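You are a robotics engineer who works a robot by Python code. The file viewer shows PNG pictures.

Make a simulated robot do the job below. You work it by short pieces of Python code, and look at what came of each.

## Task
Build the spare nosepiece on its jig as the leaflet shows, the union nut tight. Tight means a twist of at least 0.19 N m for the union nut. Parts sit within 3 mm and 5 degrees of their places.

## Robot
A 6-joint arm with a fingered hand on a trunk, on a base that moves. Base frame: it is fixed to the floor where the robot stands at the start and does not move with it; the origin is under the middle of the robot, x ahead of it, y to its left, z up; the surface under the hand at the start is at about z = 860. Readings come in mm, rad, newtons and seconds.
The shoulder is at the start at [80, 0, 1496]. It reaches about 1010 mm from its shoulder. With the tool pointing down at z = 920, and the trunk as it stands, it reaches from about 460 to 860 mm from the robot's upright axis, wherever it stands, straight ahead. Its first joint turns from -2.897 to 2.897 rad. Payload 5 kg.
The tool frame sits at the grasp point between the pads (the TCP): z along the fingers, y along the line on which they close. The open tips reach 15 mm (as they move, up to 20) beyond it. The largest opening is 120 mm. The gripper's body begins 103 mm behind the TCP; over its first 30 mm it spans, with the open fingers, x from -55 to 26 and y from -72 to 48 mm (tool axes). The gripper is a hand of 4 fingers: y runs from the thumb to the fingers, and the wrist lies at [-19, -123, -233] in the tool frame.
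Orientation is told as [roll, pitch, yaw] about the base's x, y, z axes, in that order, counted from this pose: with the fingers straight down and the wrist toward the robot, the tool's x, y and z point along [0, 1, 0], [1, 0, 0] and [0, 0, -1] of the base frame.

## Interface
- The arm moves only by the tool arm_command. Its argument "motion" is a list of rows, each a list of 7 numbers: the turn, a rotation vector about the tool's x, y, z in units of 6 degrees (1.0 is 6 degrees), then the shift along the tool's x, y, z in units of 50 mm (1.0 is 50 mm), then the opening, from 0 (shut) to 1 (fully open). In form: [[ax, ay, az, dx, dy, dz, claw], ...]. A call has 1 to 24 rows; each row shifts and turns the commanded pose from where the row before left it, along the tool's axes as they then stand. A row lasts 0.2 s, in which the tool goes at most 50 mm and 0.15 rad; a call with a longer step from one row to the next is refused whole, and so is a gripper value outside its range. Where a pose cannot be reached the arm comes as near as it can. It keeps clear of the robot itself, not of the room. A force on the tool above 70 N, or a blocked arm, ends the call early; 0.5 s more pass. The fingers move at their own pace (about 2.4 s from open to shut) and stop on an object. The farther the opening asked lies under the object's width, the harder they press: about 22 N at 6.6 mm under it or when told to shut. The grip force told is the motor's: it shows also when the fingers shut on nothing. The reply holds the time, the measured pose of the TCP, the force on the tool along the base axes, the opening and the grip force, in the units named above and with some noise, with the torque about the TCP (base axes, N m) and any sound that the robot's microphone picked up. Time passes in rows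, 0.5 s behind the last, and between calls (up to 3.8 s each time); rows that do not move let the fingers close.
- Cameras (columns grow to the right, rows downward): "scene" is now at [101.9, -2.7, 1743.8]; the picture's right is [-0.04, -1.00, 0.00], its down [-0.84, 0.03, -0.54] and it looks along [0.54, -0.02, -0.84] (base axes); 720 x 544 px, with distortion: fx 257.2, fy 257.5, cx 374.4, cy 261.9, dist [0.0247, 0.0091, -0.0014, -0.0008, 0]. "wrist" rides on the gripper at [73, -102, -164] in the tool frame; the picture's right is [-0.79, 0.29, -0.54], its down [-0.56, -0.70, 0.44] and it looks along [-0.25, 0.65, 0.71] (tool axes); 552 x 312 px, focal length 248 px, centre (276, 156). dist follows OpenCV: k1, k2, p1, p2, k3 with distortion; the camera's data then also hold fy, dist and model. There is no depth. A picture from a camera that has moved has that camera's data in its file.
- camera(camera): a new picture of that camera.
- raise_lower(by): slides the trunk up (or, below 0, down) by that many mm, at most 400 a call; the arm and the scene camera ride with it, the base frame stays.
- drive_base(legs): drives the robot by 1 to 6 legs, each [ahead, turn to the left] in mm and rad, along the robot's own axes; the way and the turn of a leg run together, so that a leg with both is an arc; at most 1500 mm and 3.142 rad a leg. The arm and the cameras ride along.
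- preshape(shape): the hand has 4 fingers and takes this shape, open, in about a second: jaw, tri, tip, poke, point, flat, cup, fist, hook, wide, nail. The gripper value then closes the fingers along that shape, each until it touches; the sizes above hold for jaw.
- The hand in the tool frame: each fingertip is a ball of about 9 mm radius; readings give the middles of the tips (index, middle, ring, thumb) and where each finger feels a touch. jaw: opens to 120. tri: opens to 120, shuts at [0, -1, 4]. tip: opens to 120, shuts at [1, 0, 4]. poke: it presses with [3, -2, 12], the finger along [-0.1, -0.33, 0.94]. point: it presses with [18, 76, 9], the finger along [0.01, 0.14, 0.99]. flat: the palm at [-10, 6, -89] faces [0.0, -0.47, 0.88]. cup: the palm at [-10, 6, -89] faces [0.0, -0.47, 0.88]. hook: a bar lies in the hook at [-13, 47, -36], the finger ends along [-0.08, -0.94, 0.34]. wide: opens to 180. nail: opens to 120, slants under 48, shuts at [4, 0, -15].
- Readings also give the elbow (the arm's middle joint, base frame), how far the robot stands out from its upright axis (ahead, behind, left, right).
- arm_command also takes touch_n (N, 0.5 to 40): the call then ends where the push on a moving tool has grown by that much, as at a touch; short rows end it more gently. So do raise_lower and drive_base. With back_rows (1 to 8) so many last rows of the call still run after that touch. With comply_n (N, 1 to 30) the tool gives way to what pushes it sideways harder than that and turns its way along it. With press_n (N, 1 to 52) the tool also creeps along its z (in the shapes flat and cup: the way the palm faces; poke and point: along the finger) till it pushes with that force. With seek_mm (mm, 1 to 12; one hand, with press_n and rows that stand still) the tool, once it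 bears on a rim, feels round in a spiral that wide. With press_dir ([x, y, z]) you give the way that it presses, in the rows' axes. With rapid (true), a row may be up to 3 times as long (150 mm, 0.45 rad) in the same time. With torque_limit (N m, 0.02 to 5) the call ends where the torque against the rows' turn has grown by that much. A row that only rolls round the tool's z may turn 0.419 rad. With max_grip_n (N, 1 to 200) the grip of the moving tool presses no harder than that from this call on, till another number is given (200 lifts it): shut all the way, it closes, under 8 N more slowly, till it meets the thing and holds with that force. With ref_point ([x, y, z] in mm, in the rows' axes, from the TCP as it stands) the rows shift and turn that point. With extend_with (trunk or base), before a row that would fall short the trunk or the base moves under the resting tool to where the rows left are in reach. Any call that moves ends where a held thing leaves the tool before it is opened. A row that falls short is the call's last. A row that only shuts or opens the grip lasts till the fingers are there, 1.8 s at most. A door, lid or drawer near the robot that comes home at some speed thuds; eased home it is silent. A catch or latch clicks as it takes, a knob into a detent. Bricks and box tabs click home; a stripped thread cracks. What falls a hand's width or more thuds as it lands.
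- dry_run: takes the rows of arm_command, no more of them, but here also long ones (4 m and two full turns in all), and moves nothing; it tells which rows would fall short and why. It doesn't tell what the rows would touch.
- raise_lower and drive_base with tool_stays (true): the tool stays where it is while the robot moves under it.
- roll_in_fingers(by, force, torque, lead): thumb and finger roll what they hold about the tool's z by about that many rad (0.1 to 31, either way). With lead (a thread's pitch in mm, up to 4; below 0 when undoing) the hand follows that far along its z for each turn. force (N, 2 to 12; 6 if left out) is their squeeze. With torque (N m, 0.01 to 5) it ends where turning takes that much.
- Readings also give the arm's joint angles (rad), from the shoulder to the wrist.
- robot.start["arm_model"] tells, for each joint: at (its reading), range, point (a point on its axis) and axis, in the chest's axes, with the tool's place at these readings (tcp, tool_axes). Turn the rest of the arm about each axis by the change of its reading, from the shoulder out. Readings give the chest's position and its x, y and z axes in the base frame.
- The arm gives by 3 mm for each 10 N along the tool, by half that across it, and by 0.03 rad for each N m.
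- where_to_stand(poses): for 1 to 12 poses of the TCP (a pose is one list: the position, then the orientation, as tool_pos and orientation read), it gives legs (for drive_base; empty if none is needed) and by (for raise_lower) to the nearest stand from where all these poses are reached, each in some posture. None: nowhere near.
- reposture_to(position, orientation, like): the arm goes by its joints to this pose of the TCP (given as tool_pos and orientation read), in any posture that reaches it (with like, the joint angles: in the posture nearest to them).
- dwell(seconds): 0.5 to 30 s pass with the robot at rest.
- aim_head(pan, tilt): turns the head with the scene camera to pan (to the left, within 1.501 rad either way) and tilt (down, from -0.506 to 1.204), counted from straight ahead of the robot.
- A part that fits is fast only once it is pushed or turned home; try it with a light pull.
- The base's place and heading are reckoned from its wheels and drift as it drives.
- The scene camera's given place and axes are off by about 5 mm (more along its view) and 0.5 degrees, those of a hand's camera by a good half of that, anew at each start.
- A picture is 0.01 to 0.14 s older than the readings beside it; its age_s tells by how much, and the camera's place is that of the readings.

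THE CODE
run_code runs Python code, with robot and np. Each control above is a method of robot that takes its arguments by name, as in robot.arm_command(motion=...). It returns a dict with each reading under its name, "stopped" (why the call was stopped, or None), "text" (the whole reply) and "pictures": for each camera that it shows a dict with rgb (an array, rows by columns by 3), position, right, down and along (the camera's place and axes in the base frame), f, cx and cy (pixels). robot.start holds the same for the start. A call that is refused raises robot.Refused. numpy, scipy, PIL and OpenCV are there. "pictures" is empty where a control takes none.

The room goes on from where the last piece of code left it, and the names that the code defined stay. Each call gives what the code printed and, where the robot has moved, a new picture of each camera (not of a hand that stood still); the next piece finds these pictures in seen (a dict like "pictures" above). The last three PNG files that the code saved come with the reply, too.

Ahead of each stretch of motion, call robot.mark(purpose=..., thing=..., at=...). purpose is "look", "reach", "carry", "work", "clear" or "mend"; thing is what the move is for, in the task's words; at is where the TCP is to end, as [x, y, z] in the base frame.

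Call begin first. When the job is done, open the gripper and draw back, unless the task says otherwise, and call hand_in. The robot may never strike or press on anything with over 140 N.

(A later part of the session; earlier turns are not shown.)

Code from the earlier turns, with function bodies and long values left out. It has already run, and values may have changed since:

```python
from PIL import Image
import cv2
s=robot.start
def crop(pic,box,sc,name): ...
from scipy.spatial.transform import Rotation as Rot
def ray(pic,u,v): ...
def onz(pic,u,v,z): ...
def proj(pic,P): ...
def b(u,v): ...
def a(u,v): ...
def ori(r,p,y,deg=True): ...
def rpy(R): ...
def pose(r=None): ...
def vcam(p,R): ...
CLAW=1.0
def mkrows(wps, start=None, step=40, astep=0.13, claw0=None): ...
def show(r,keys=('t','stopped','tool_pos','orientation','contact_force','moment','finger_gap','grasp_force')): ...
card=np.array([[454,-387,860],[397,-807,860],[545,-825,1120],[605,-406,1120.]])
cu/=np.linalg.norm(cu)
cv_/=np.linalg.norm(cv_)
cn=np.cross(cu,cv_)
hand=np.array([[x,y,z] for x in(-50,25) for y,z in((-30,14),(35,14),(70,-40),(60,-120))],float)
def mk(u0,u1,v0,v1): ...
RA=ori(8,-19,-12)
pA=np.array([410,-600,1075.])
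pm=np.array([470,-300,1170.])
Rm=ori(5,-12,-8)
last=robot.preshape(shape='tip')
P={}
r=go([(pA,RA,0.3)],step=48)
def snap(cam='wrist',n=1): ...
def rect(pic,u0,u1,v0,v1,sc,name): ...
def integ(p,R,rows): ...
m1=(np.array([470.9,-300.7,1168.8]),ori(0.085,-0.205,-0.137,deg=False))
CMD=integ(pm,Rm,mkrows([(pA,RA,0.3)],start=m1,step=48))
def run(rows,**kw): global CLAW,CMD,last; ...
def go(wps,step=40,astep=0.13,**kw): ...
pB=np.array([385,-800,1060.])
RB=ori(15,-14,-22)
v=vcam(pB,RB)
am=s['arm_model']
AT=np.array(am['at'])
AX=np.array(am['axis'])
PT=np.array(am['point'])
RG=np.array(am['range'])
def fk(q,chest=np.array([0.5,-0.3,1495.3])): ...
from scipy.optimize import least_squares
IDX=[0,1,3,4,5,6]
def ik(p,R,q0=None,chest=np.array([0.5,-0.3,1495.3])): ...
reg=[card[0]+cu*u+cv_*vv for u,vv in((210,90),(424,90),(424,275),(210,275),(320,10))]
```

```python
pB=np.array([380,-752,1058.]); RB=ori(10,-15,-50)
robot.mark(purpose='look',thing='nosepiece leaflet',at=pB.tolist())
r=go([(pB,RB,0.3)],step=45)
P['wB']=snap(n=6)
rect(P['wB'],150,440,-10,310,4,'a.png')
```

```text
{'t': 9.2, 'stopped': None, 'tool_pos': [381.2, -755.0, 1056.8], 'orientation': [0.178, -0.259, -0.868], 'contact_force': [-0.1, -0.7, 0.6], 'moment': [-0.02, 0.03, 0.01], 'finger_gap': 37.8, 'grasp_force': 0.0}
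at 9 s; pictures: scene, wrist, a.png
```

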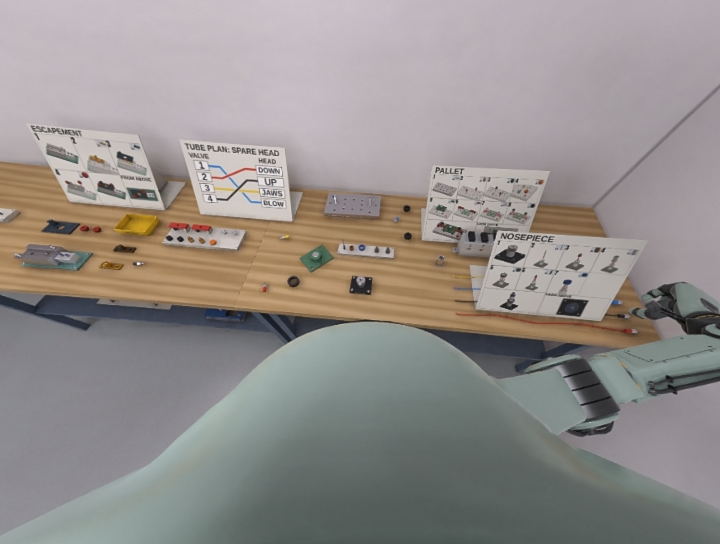

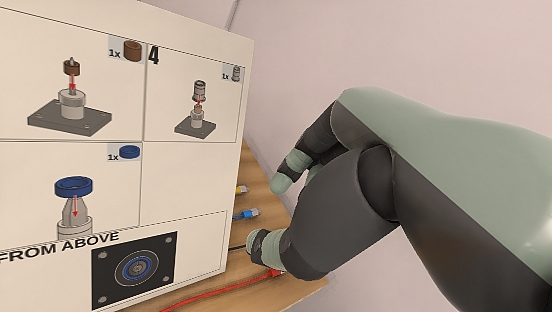

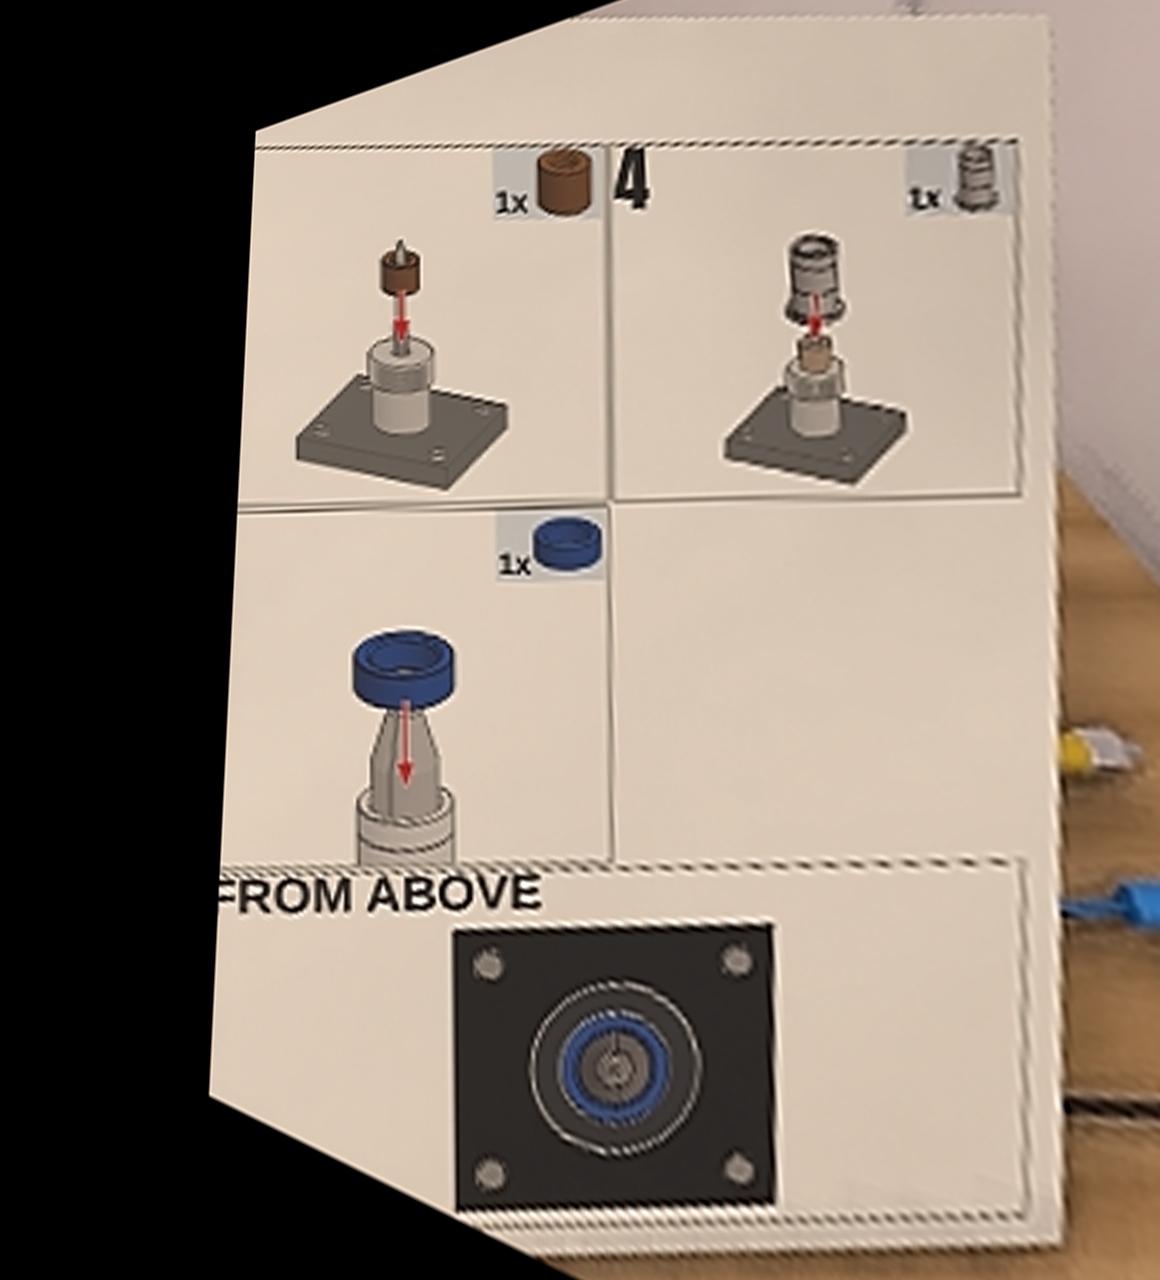

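```python
rect(P['wB'],255,350,0,85,12,'a.png')
crop(P['wB'],(40,165,110,245),12,'b.png')
rect(P['wA'],90,200,0,190,7,'c.png')
```

```text
at 9 s; pictures: a.png, b.png, c.png
```

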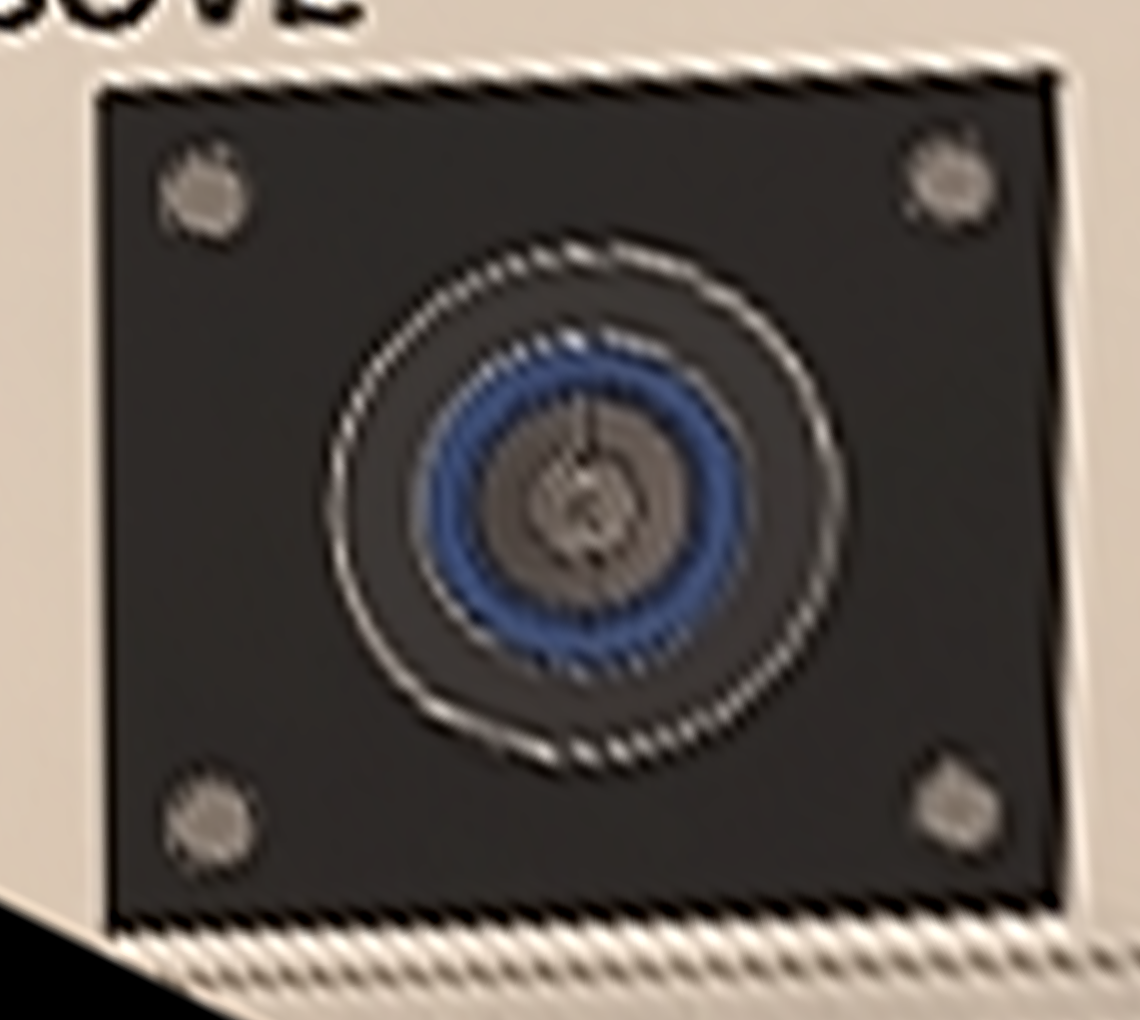

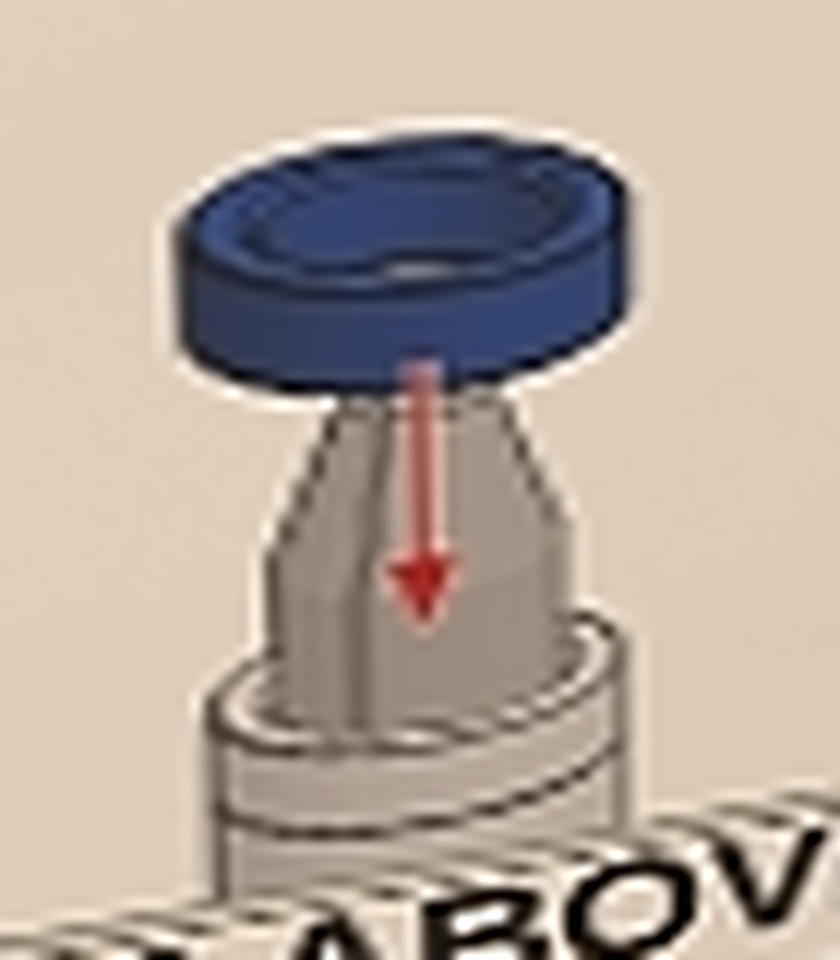

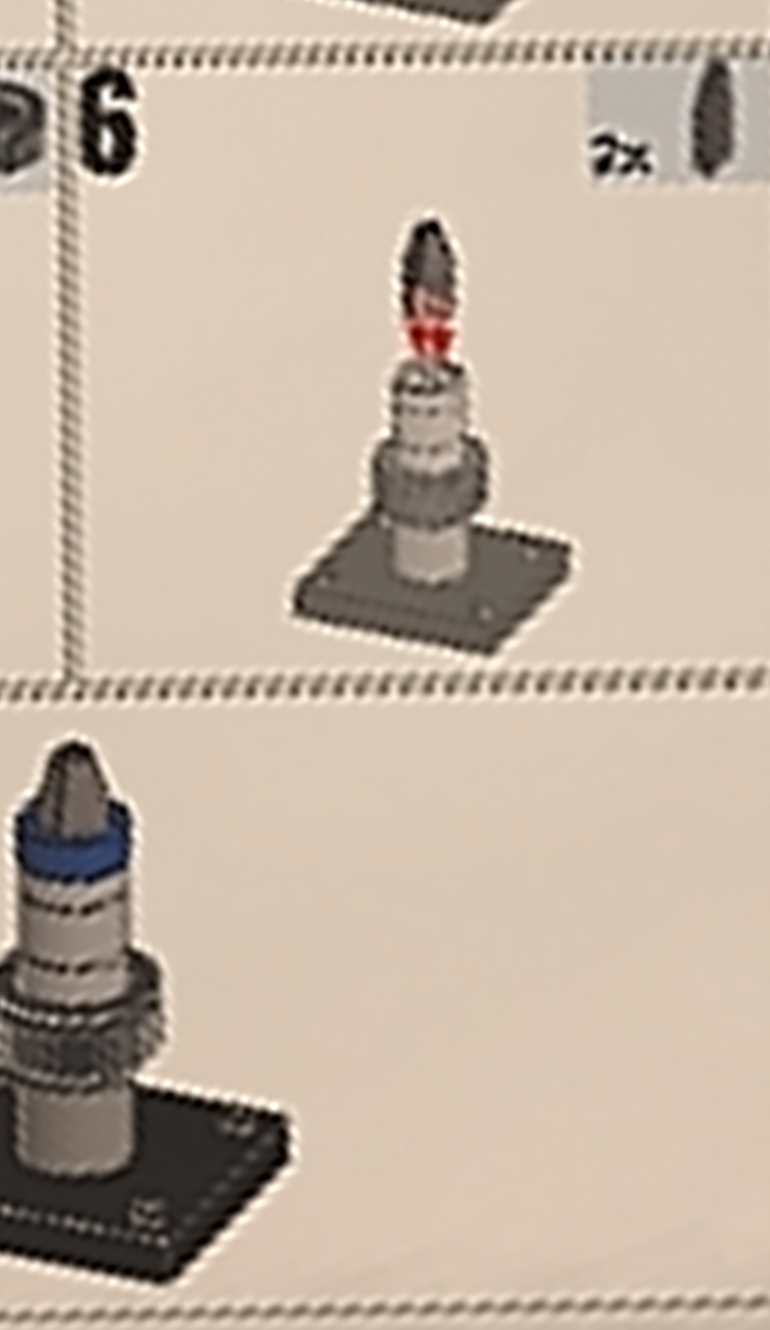

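```python
for k in('w1','wA','wB'): pass
p_,R_=pose(); w=P['wB']; print(R_.T@(w['position']-p_), R_.T@np.stack([w['right'],w['down'],w['along']],1))
q00=np.array(s['joint angles'])
for name,p in dict(jig=(562,30,940),jigH=(562,30,1030),bit=(738,99,915),jaw=(718,-60,890),nut=(589,290,875),sleeve=(655,-290,890)).items():
    print(name)
    for sg in(1,-1):
        q=q00
        for yaw in range(0,181,30):
            q,e=ik(np.array(p,float),ori(0,0,sg*yaw),q)
            print('  ',sg*yaw,q[IDX].round(2),round(e,1))
            if e>1: break
```

```text
[  71.616 -102.523 -166.181] [[-0.789 -0.56  -0.254]
 [ 0.287 -0.7    0.653]
 [-0.543  0.443  0.713]]
jig
   0 [-0.03 -0.03  1.96 -0.02 -1.29  0.03] 0.0
   30 [ 0.12  0.04  1.89  0.38 -1.4  -0.61] 0.0
   60 [ 0.19  0.18  1.71  0.61 -1.64 -1.12] 0.0
   90 [ 0.18  0.34  1.49  0.67 -1.89 -1.56] 0.0
   120 [ 0.11  0.49  1.2   0.58 -2.01 -2.02] 23.9
   0 [-0.03 -0.03  1.96 -0.02 -1.29  0.03] 0.0
   -30 [-0.2   0.01  1.93 -0.42 -1.43  0.68] 0.0
   -60 [-0.31  0.13  1.78 -0.64 -1.71  1.19] 0.0
   -90 [-0.32  0.28  1.57 -0.68 -1.99  1.65] 0.0
   -120 [-0.26  0.44  1.23 -0.53 -2.01  2.18] 54.6
jigH
   0 [-0.03  0.06  2.15 -0.02 -1.56  0.02] 0.0
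   30 [ 0.12  0.13  2.07  0.37 -1.65 -0.51] 0.0
   60 [ 0.19  0.25  1.89  0.63 -1.84 -0.97] 0.0
   90 [ 0.18  0.38  1.67  0.73 -2.01 -1.4 ] 18.5
   0 [-0.03  0.06  2.15 -0.02 -1.56  0.02] 0.0
   -30 [-0.2   0.09  2.11 -0.41 -1.68  0.57] 0.0
   -60 [-0.31  0.2   1.96 -0.67 -1.92  1.03] 0.0
   -90 [-0.31  0.28  1.76 -0.74 -2.01  1.5 ] 46.4
bit
   0 [-0.15  0.41  1.3  -0.1  -1.08  0.17] 0.0
   30 [-0.04  0.47  1.21  0.32 -1.11 -0.54] 0.0
   60 [ 0.03  0.64  0.92  0.59 -1.27 -1.17] 0.0
   90 [ 0.03  1.    0.21  0.67 -1.29 -1.82] 7.9
   0 [-0.15  0.41  1.3  -0.1  -1.08  0.17] 0.0
   -30 [-0.26  0.47  1.21 -0.47 -1.23  0.84] 0.0
   -60 [-0.33  0.63  0.93 -0.64 -1.44  1.42] 0.0
   -90 [-0.33  1.    0.21 -0.61 -1.46  2.05] 6.8
jaw
   0 [ 0.15  0.36  1.31  0.11 -1.03 -0.18] 0.0
   30 [ 0.25  0.46  1.14  0.48 -1.16 -0.87] 0.0
   60 [ 0.29  0.68  0.77  0.65 -1.33 -1.46] 0.0
   90 [ 0.27  0.97  0.21  0.63 -1.37 -2.02] 19.8
   0 [ 0.15  0.36  1.31  0.11 -1.03 -0.18] 0.0
   -30 [ 0.03  0.36  1.31 -0.33 -1.11  0.56] 0.0
   -60 [-0.07  0.47  1.13 -0.59 -1.33  1.18] 0.0
   -90 [-0.1   0.69  0.74 -0.64 -1.52  1.73] 0.0
   -120 [-0.08  0.97  0.21 -0.52 -1.54  2.28] 21.5
nut
   0 [-0.61  0.23  1.46 -0.39 -1.16  0.67] 0.0
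   30 [-0.48  0.21  1.49  0.03 -1.05 -0.06] 0.0
   60 [-0.36  0.29  1.37  0.43 -1.17 -0.76] 0.0
   90 [-0.31  0.46  1.11  0.62 -1.39 -1.32] 0.0
   120 [-0.32  0.7   0.69  0.63 -1.55 -1.84] 0.0
   150 [-0.38  0.95  0.21  0.49 -1.56 -2.35] 18.2
   0 [-0.61  0.23  1.46 -0.39 -1.16  0.67] 0.0
   -30 [-0.71  0.35  1.29 -0.61 -1.42  1.26] 0.0
   -60 [-0.73  0.54  0.98 -0.63 -1.65  1.77] 0.0
   -90 [-0.7   0.86  0.38 -0.48 -1.67  2.33] 0.0
   -120 [-0.63  0.96  0.21 -0.25 -1.7   2.75] 28.0
sleeve
   0 [ 0.6   0.43  1.2   0.39 -1.1  -0.68] 0.0
   30 [ 0.66  0.62  0.88  0.62 -1.28 -1.29] 0.0
   60 [ 0.65  0.96  0.21  0.66 -1.31 -1.92] 10.2
   0 [ 0.6   0.43  1.2   0.39 -1.1  -0.68] 0.0
   -30 [ 0.49  0.35  1.32 -0.02 -1.03  0.04] 0.0
   -60 [ 0.37  0.39  1.26 -0.42 -1.16  0.75] 0.0
   -90 [ 0.29  0.53  1.03 -0.63 -1.39  1.34] 0.0
   -120 [ 0.27  0.82  0.5  -0.62 -1.52  1.92] 0.0
   -150 [ 0.31  0.98  0.21 -0.46 -1.58  2.39] 34.3
at 9 s; pictures: none, as the robot has not moved
```

```python
r=robot.camera(camera='wrist'); print(r.keys())
V1=np.array([535,-115,1000.]); R1=ori(0,0,-30)
print(proj(vcam(V1,R1),[[562,30,910],[738,99,900],[720,-36,885],[716,-82,885]]).round())
wps=[((410,-560,1090),ori(6,-9,-45),0.3),((450,-340,1080),ori(2,-3,-38),0.3),(V1,R1,0.3)]
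rows=mkrows(wps,start=CMD,step=45); print(len(rows),robot.dry_run(motion=rows)['text'])
robot.mark(purpose='reach',thing='bit',at=[738,99,915])
r=go(wps,step=45)
P['v1']=snap(n=6)
crop(P['v1'],(0,0,300,312),4,'a.png')
```

```text
dict_keys(['stopped', 'text', 'taken', 'pictures'])
[[ 61. 203.]
 [ 13.  33.]
 [157.  93.]
 [192. 104.]]
16 every row is in reach
fingertips at the last pose, as now bent (base frame): [[558.0, -128.0, 997.0], [525.0, -123.0, 1056.0], [511.0, -140.0, 1066.0], [511.0, -101.0, 998.0]]
{'t': 13.7, 'stopped': None, 'tool_pos': [534.8, -118.1, 997.4], 'orientation': [-0.004, -0.001, -0.526], 'contact_force': [0.0, -0.4, -1.3], 'moment': [-0.02, -0.03, 0.04], 'finger_gap': 37.8, 'grasp_force': 0.0}
at 14 s; pictures: scene, wrist, a.png
```

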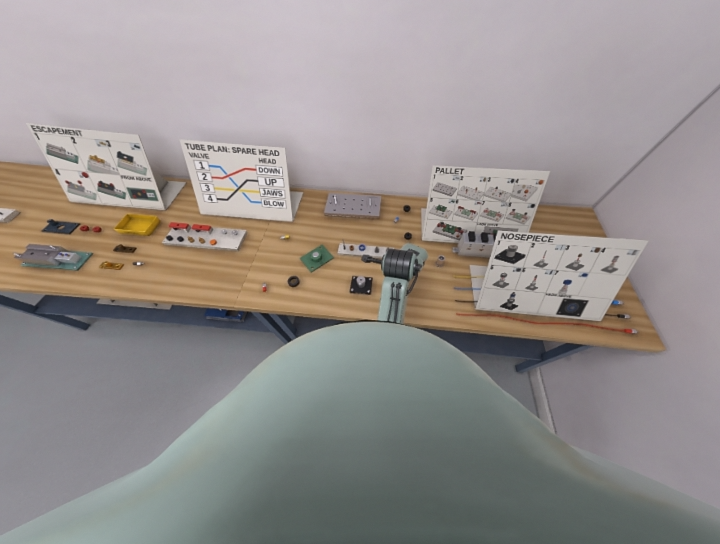

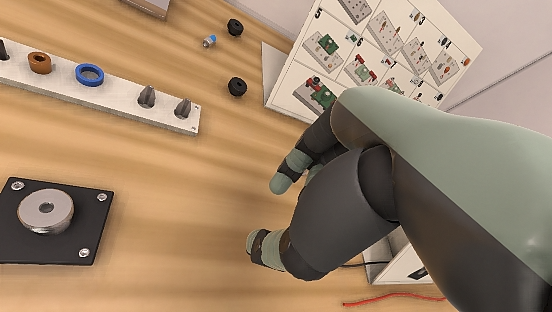

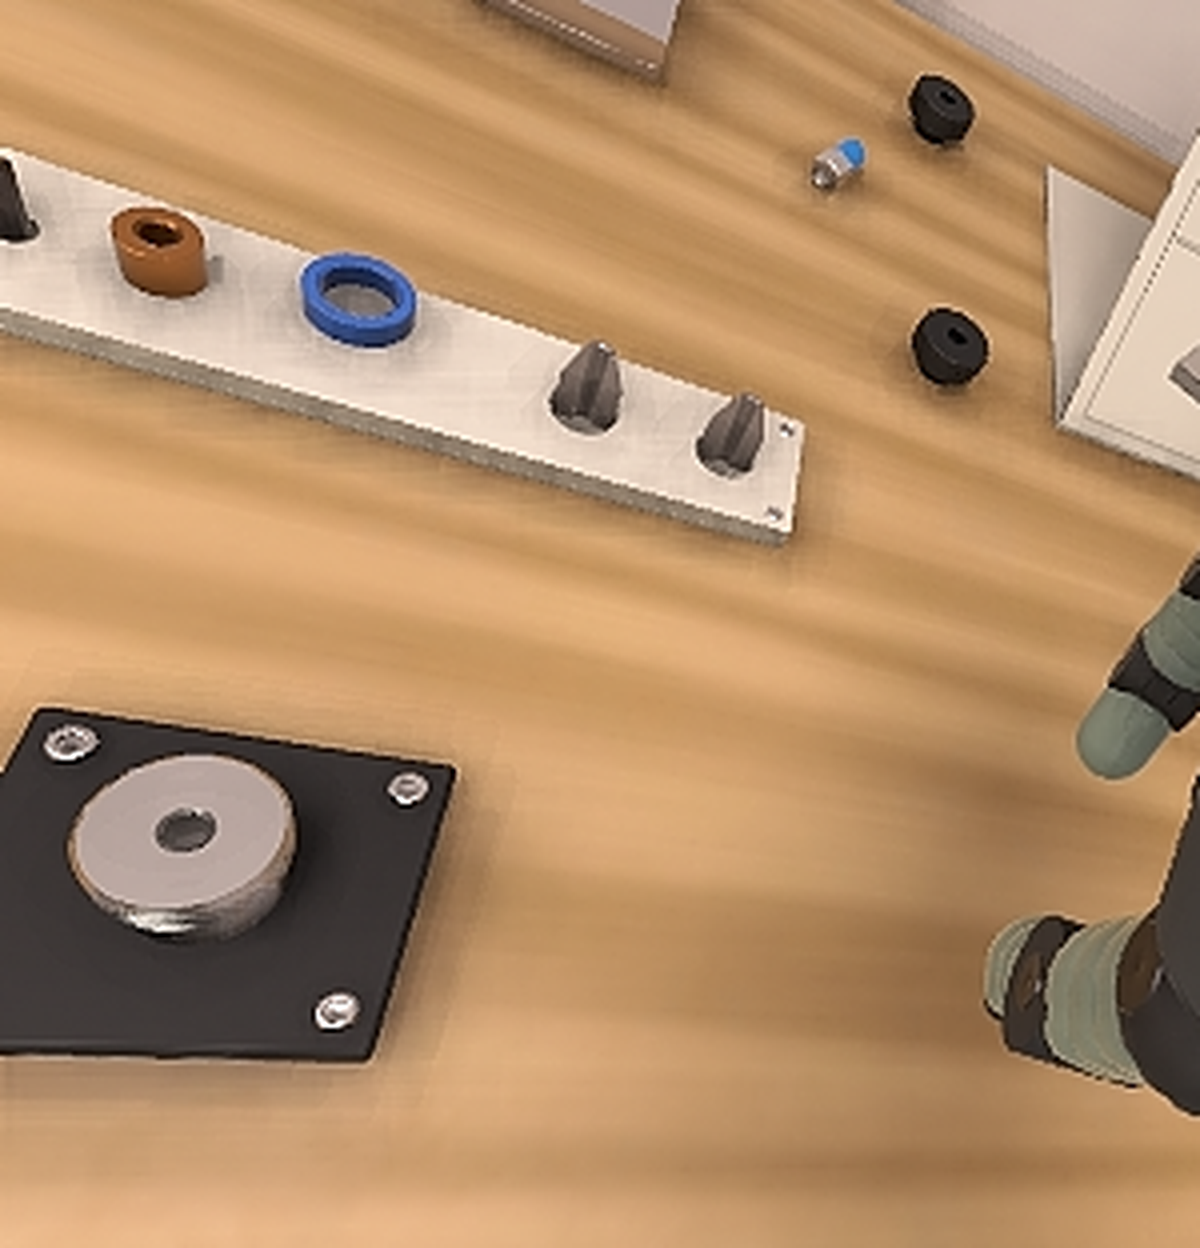

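```python
for i in range(4):
    w=robot.camera(camera='wrist')['pictures']['wrist']; print(w['position'],w['along'],w['age_s'])
for i in range(2):
    r=robot.dwell(seconds=0.5); last=r; p_,R_=pose(r); w=robot.camera(camera='wrist')['pictures']['wrist']
    print(r['t'],r['tool_pos'],r['orientation'],r['chest position'],R_.T@(w['position']-p_),(R_.T@np.stack([w['right'],w['down'],w['along']],1)).T.ravel())
print(fk(r['joint angles'],np.array(r['chest position']))[0])
```

```text
[ 483.7   -1.5 1160.7] [ 0.436 -0.548 -0.713] 0.033
[ 483.7   -1.5 1160.7] [ 0.436 -0.548 -0.713] 0.033
[ 483.7   -1.5 1160.7] [ 0.436 -0.548 -0.713] 0.033
[ 483.7   -1.5 1160.7] [ 0.436 -0.548 -0.713] 0.033
14.2 [535.3, -118.9, 996.8] [-0.004, 0.001, -0.526] [0.2, -0.5, 1496.2] [  72.453 -103.083 -164.288] [-0.789  0.287 -0.542 -0.559 -0.701  0.443 -0.253  0.653  0.714]
14.7 [535.3, -118.8, 996.8] [-0.004, 0.001, -0.526] [0.2, -0.5, 1496.2] [  72.503 -102.997 -164.288] [-0.789  0.287 -0.542 -0.559 -0.701  0.442 -0.253  0.653  0.714]
[ 535.786 -119.239  998.597]
at 15 s; pictures: scene, wrist
```

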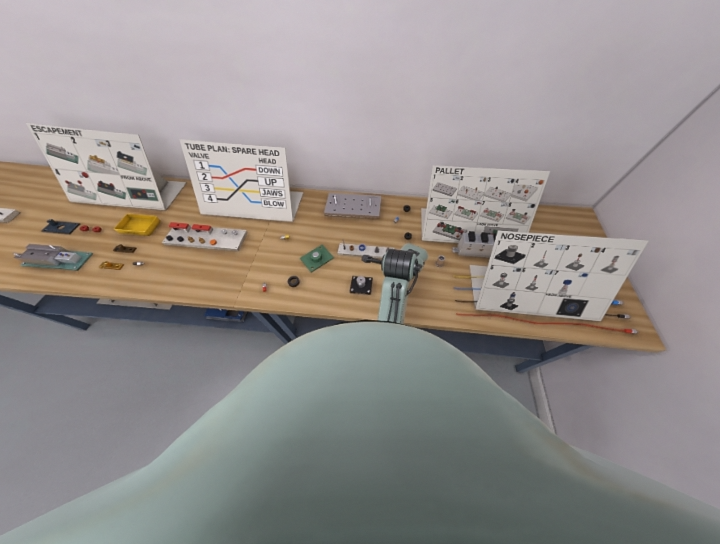

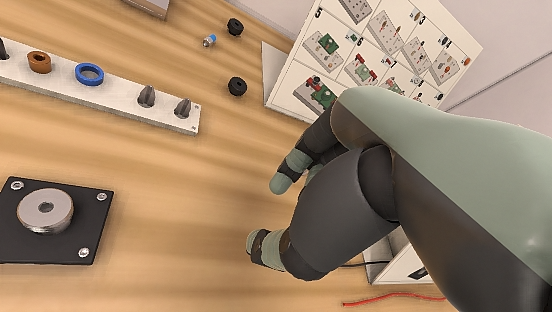

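```python
P['v1']=seen['wrist']; T={}; T['v1']=pose(last)
CAMP=T['v1'][1].T@(P['v1']['position']-T['v1'][0]); CAMR=T['v1'][1].T@np.stack([P['v1'][k] for k in('right','down','along')],1)
CMD=pose(last)
V2=np.array([612,5,985.]); R2=ori(0,0,12)
print(proj(vcam(V2,R2),[[562,30,910],[738,99,870],[738,99,940],[720,-36,885],[716,-82,885]]).round())
r=go([(V2,R2,0.25)],step=35)
```

```text
[[182. 253.]
 [224. 125.]
 [246.  96.]
 [291. 193.]
 [312. 216.]]
{'t': 16.5, 'stopped': None, 'tool_pos': [612.3, 9.2, 988.4], 'orientation': [0.005, -0.001, 0.214], 'contact_force': [-0.2, 0.1, -0.5], 'moment': [0.0, 0.0, -0.01], 'finger_gap': 28.7, 'grasp_force': 0.0}
at 17 s; pictures: scene, wrist
```

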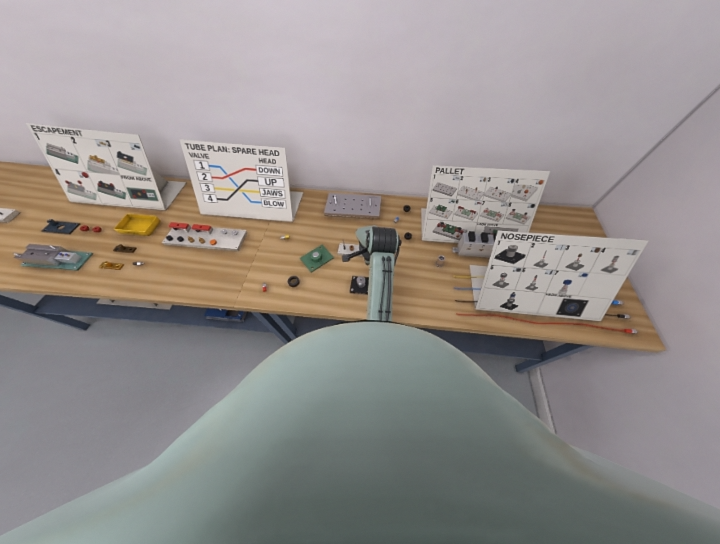

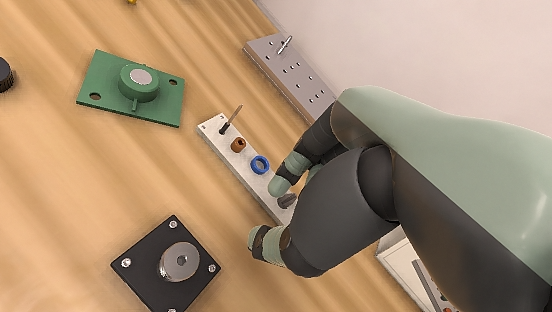

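```python
CMD=integ(V1,R1,mkrows([(V2,R2,0.25)],start=T['v1'],step=35)); print(CMD[0],rpy(CMD[1]))
def toolpose(w):
    M=np.stack([w[k] for k in('right','down','along')],1); U,_,Vt=np.linalg.svd(M@CAMR.T); R=U@Vt
    return w['position']-R@CAMP,R
P['v2']=seen['wrist']; p_,R_=toolpose(P['v2']); print(p_,rpy(R_))
from PIL import ImageDraw
def gcrop(pic,box,sc,name,pts=None,grid=10,lines=None):
    rgb=pic['rgb'] if isinstance(pic,dict) else pic
    im=Image.fromarray(rgb).crop(box); im=im.resize((im.width*sc,im.height*sc),Image.BICUBIC); d=ImageDraw.Draw(im)
    f=lambda u,v:((u-box[0]+.5)*sc,(v-box[1]+.5)*sc)
    if grid:
        for u in range(-(-box[0]//grid)*grid,box[2],grid): x=f(u,0)[0]; d.line([x,0,x,8],fill='cyan'); d.text((x+2,8),str(u),fill='cyan')
        for v in range(-(-box[1]//grid)*grid,box[3],grid): y=f(0,v)[1]; d.line([0,y,8,y],fill='cyan'); d.text((10,y-5),str(v),fill='cyan')
    for u,v in (pts if pts is not None else []):
        x,y=f(u,v); d.ellipse([x-2,y-2,x+2,y+2],fill='red')
    for L in (lines or []): d.line([f(u,v) for u,v in L],fill='lime')
    if name: im.save(name)
    return im
gcrop(P['v2'],(100,205,230,312),10,'a.png')
gcrop(P['v2'],(190,95,310,215),10,'b.png')
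gcrop(P['v1'],(0,170,125,275),10,'c.png')
```

```text
[611.436   9.018 988.787] [ 0.002 -0.003  0.212]
[611.566   9.176 989.023] [0.004 0.    0.214]
at 17 s; pictures: a.png, b.png, c.png
```

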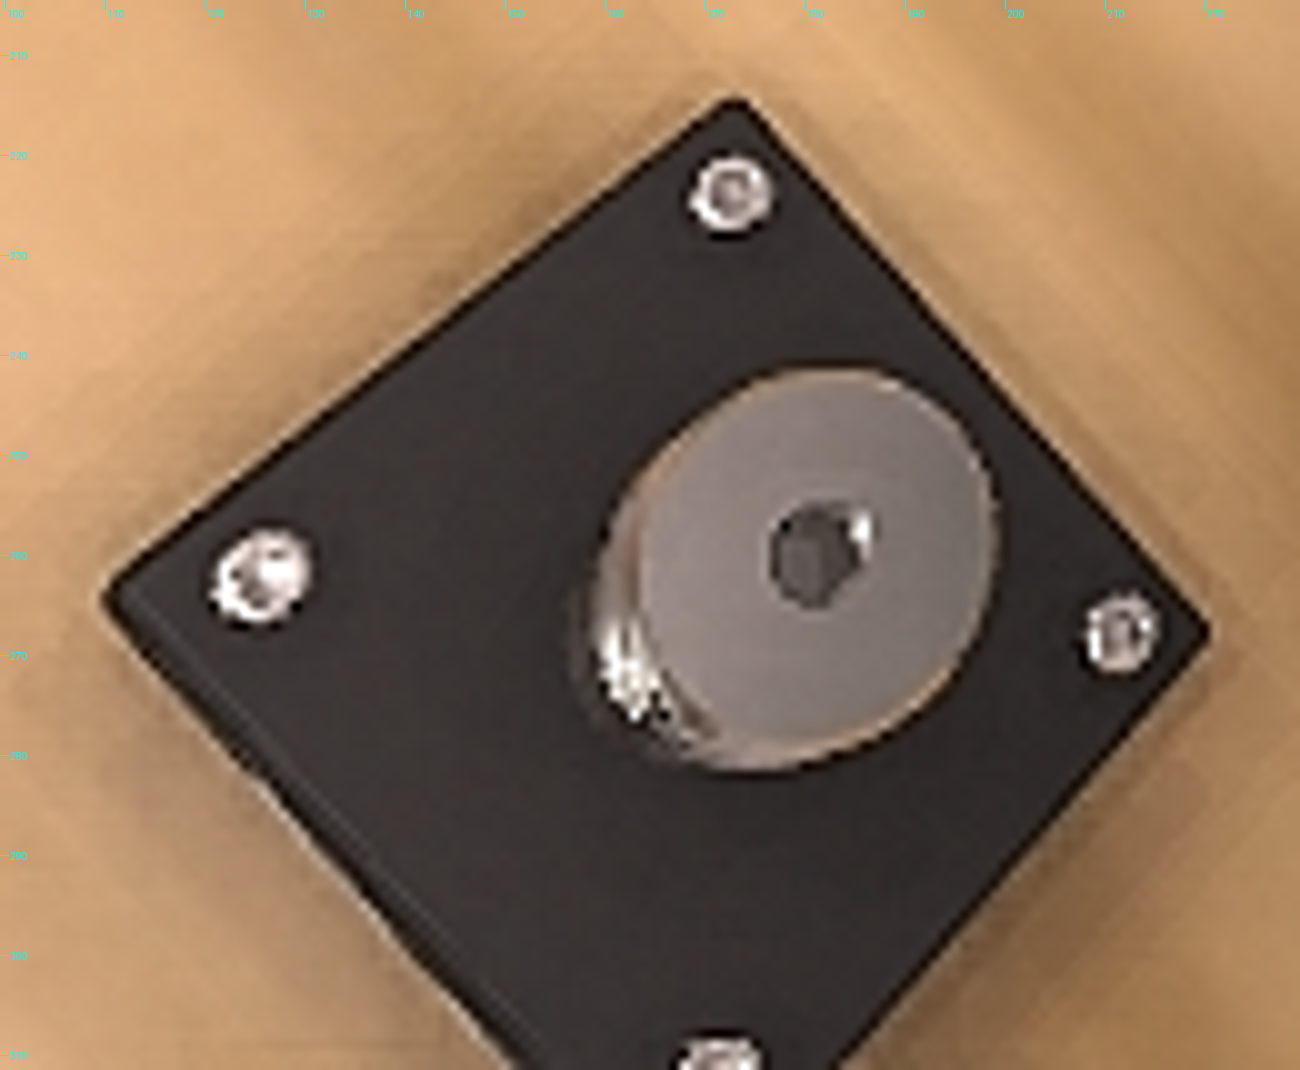

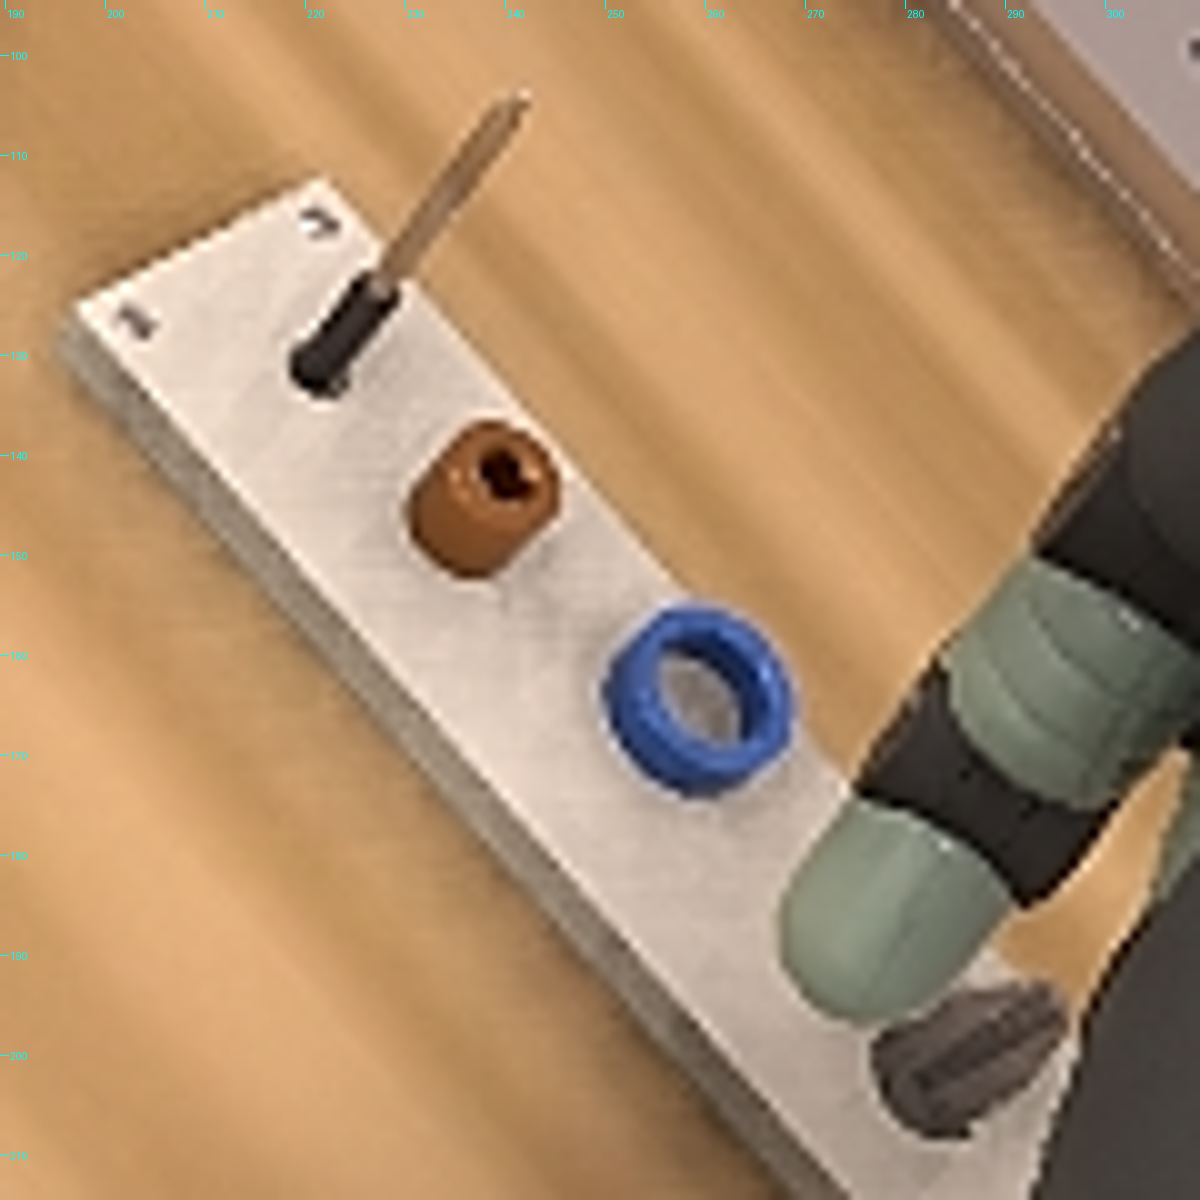

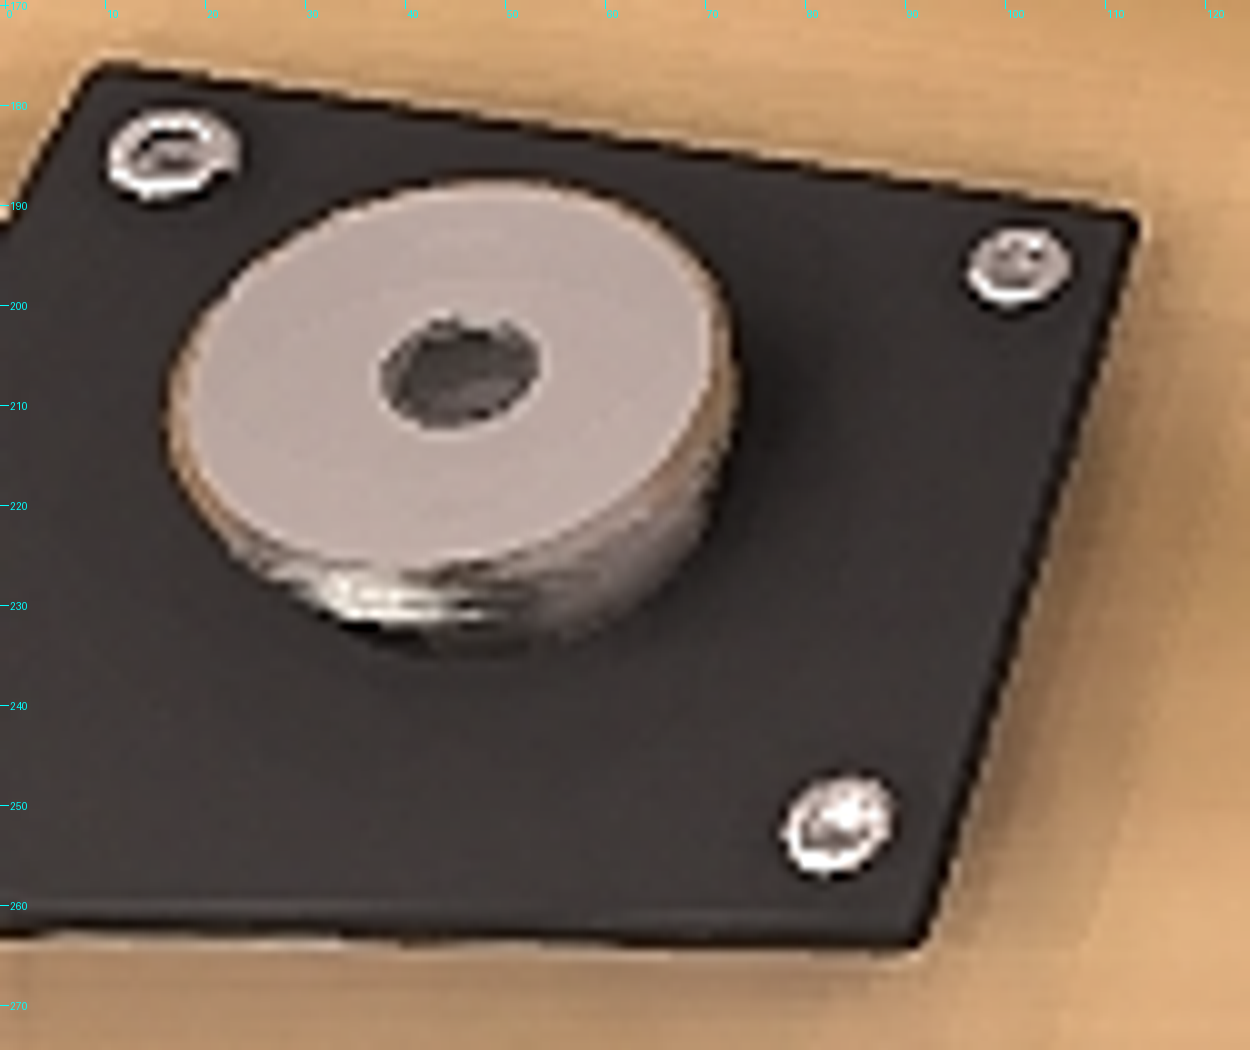

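```python
P['w0']=s['pictures']['wrist']
gcrop(P['v1'],(0,30,125,110),10,'a.png')
gcrop(P['v1'],(125,10,255,140),9,'b.png')
gcrop(P['w1'],(0,55,135,170),10,'c.png')
```

```text
at 17 s; pictures: a.png, b.png, c.png
```

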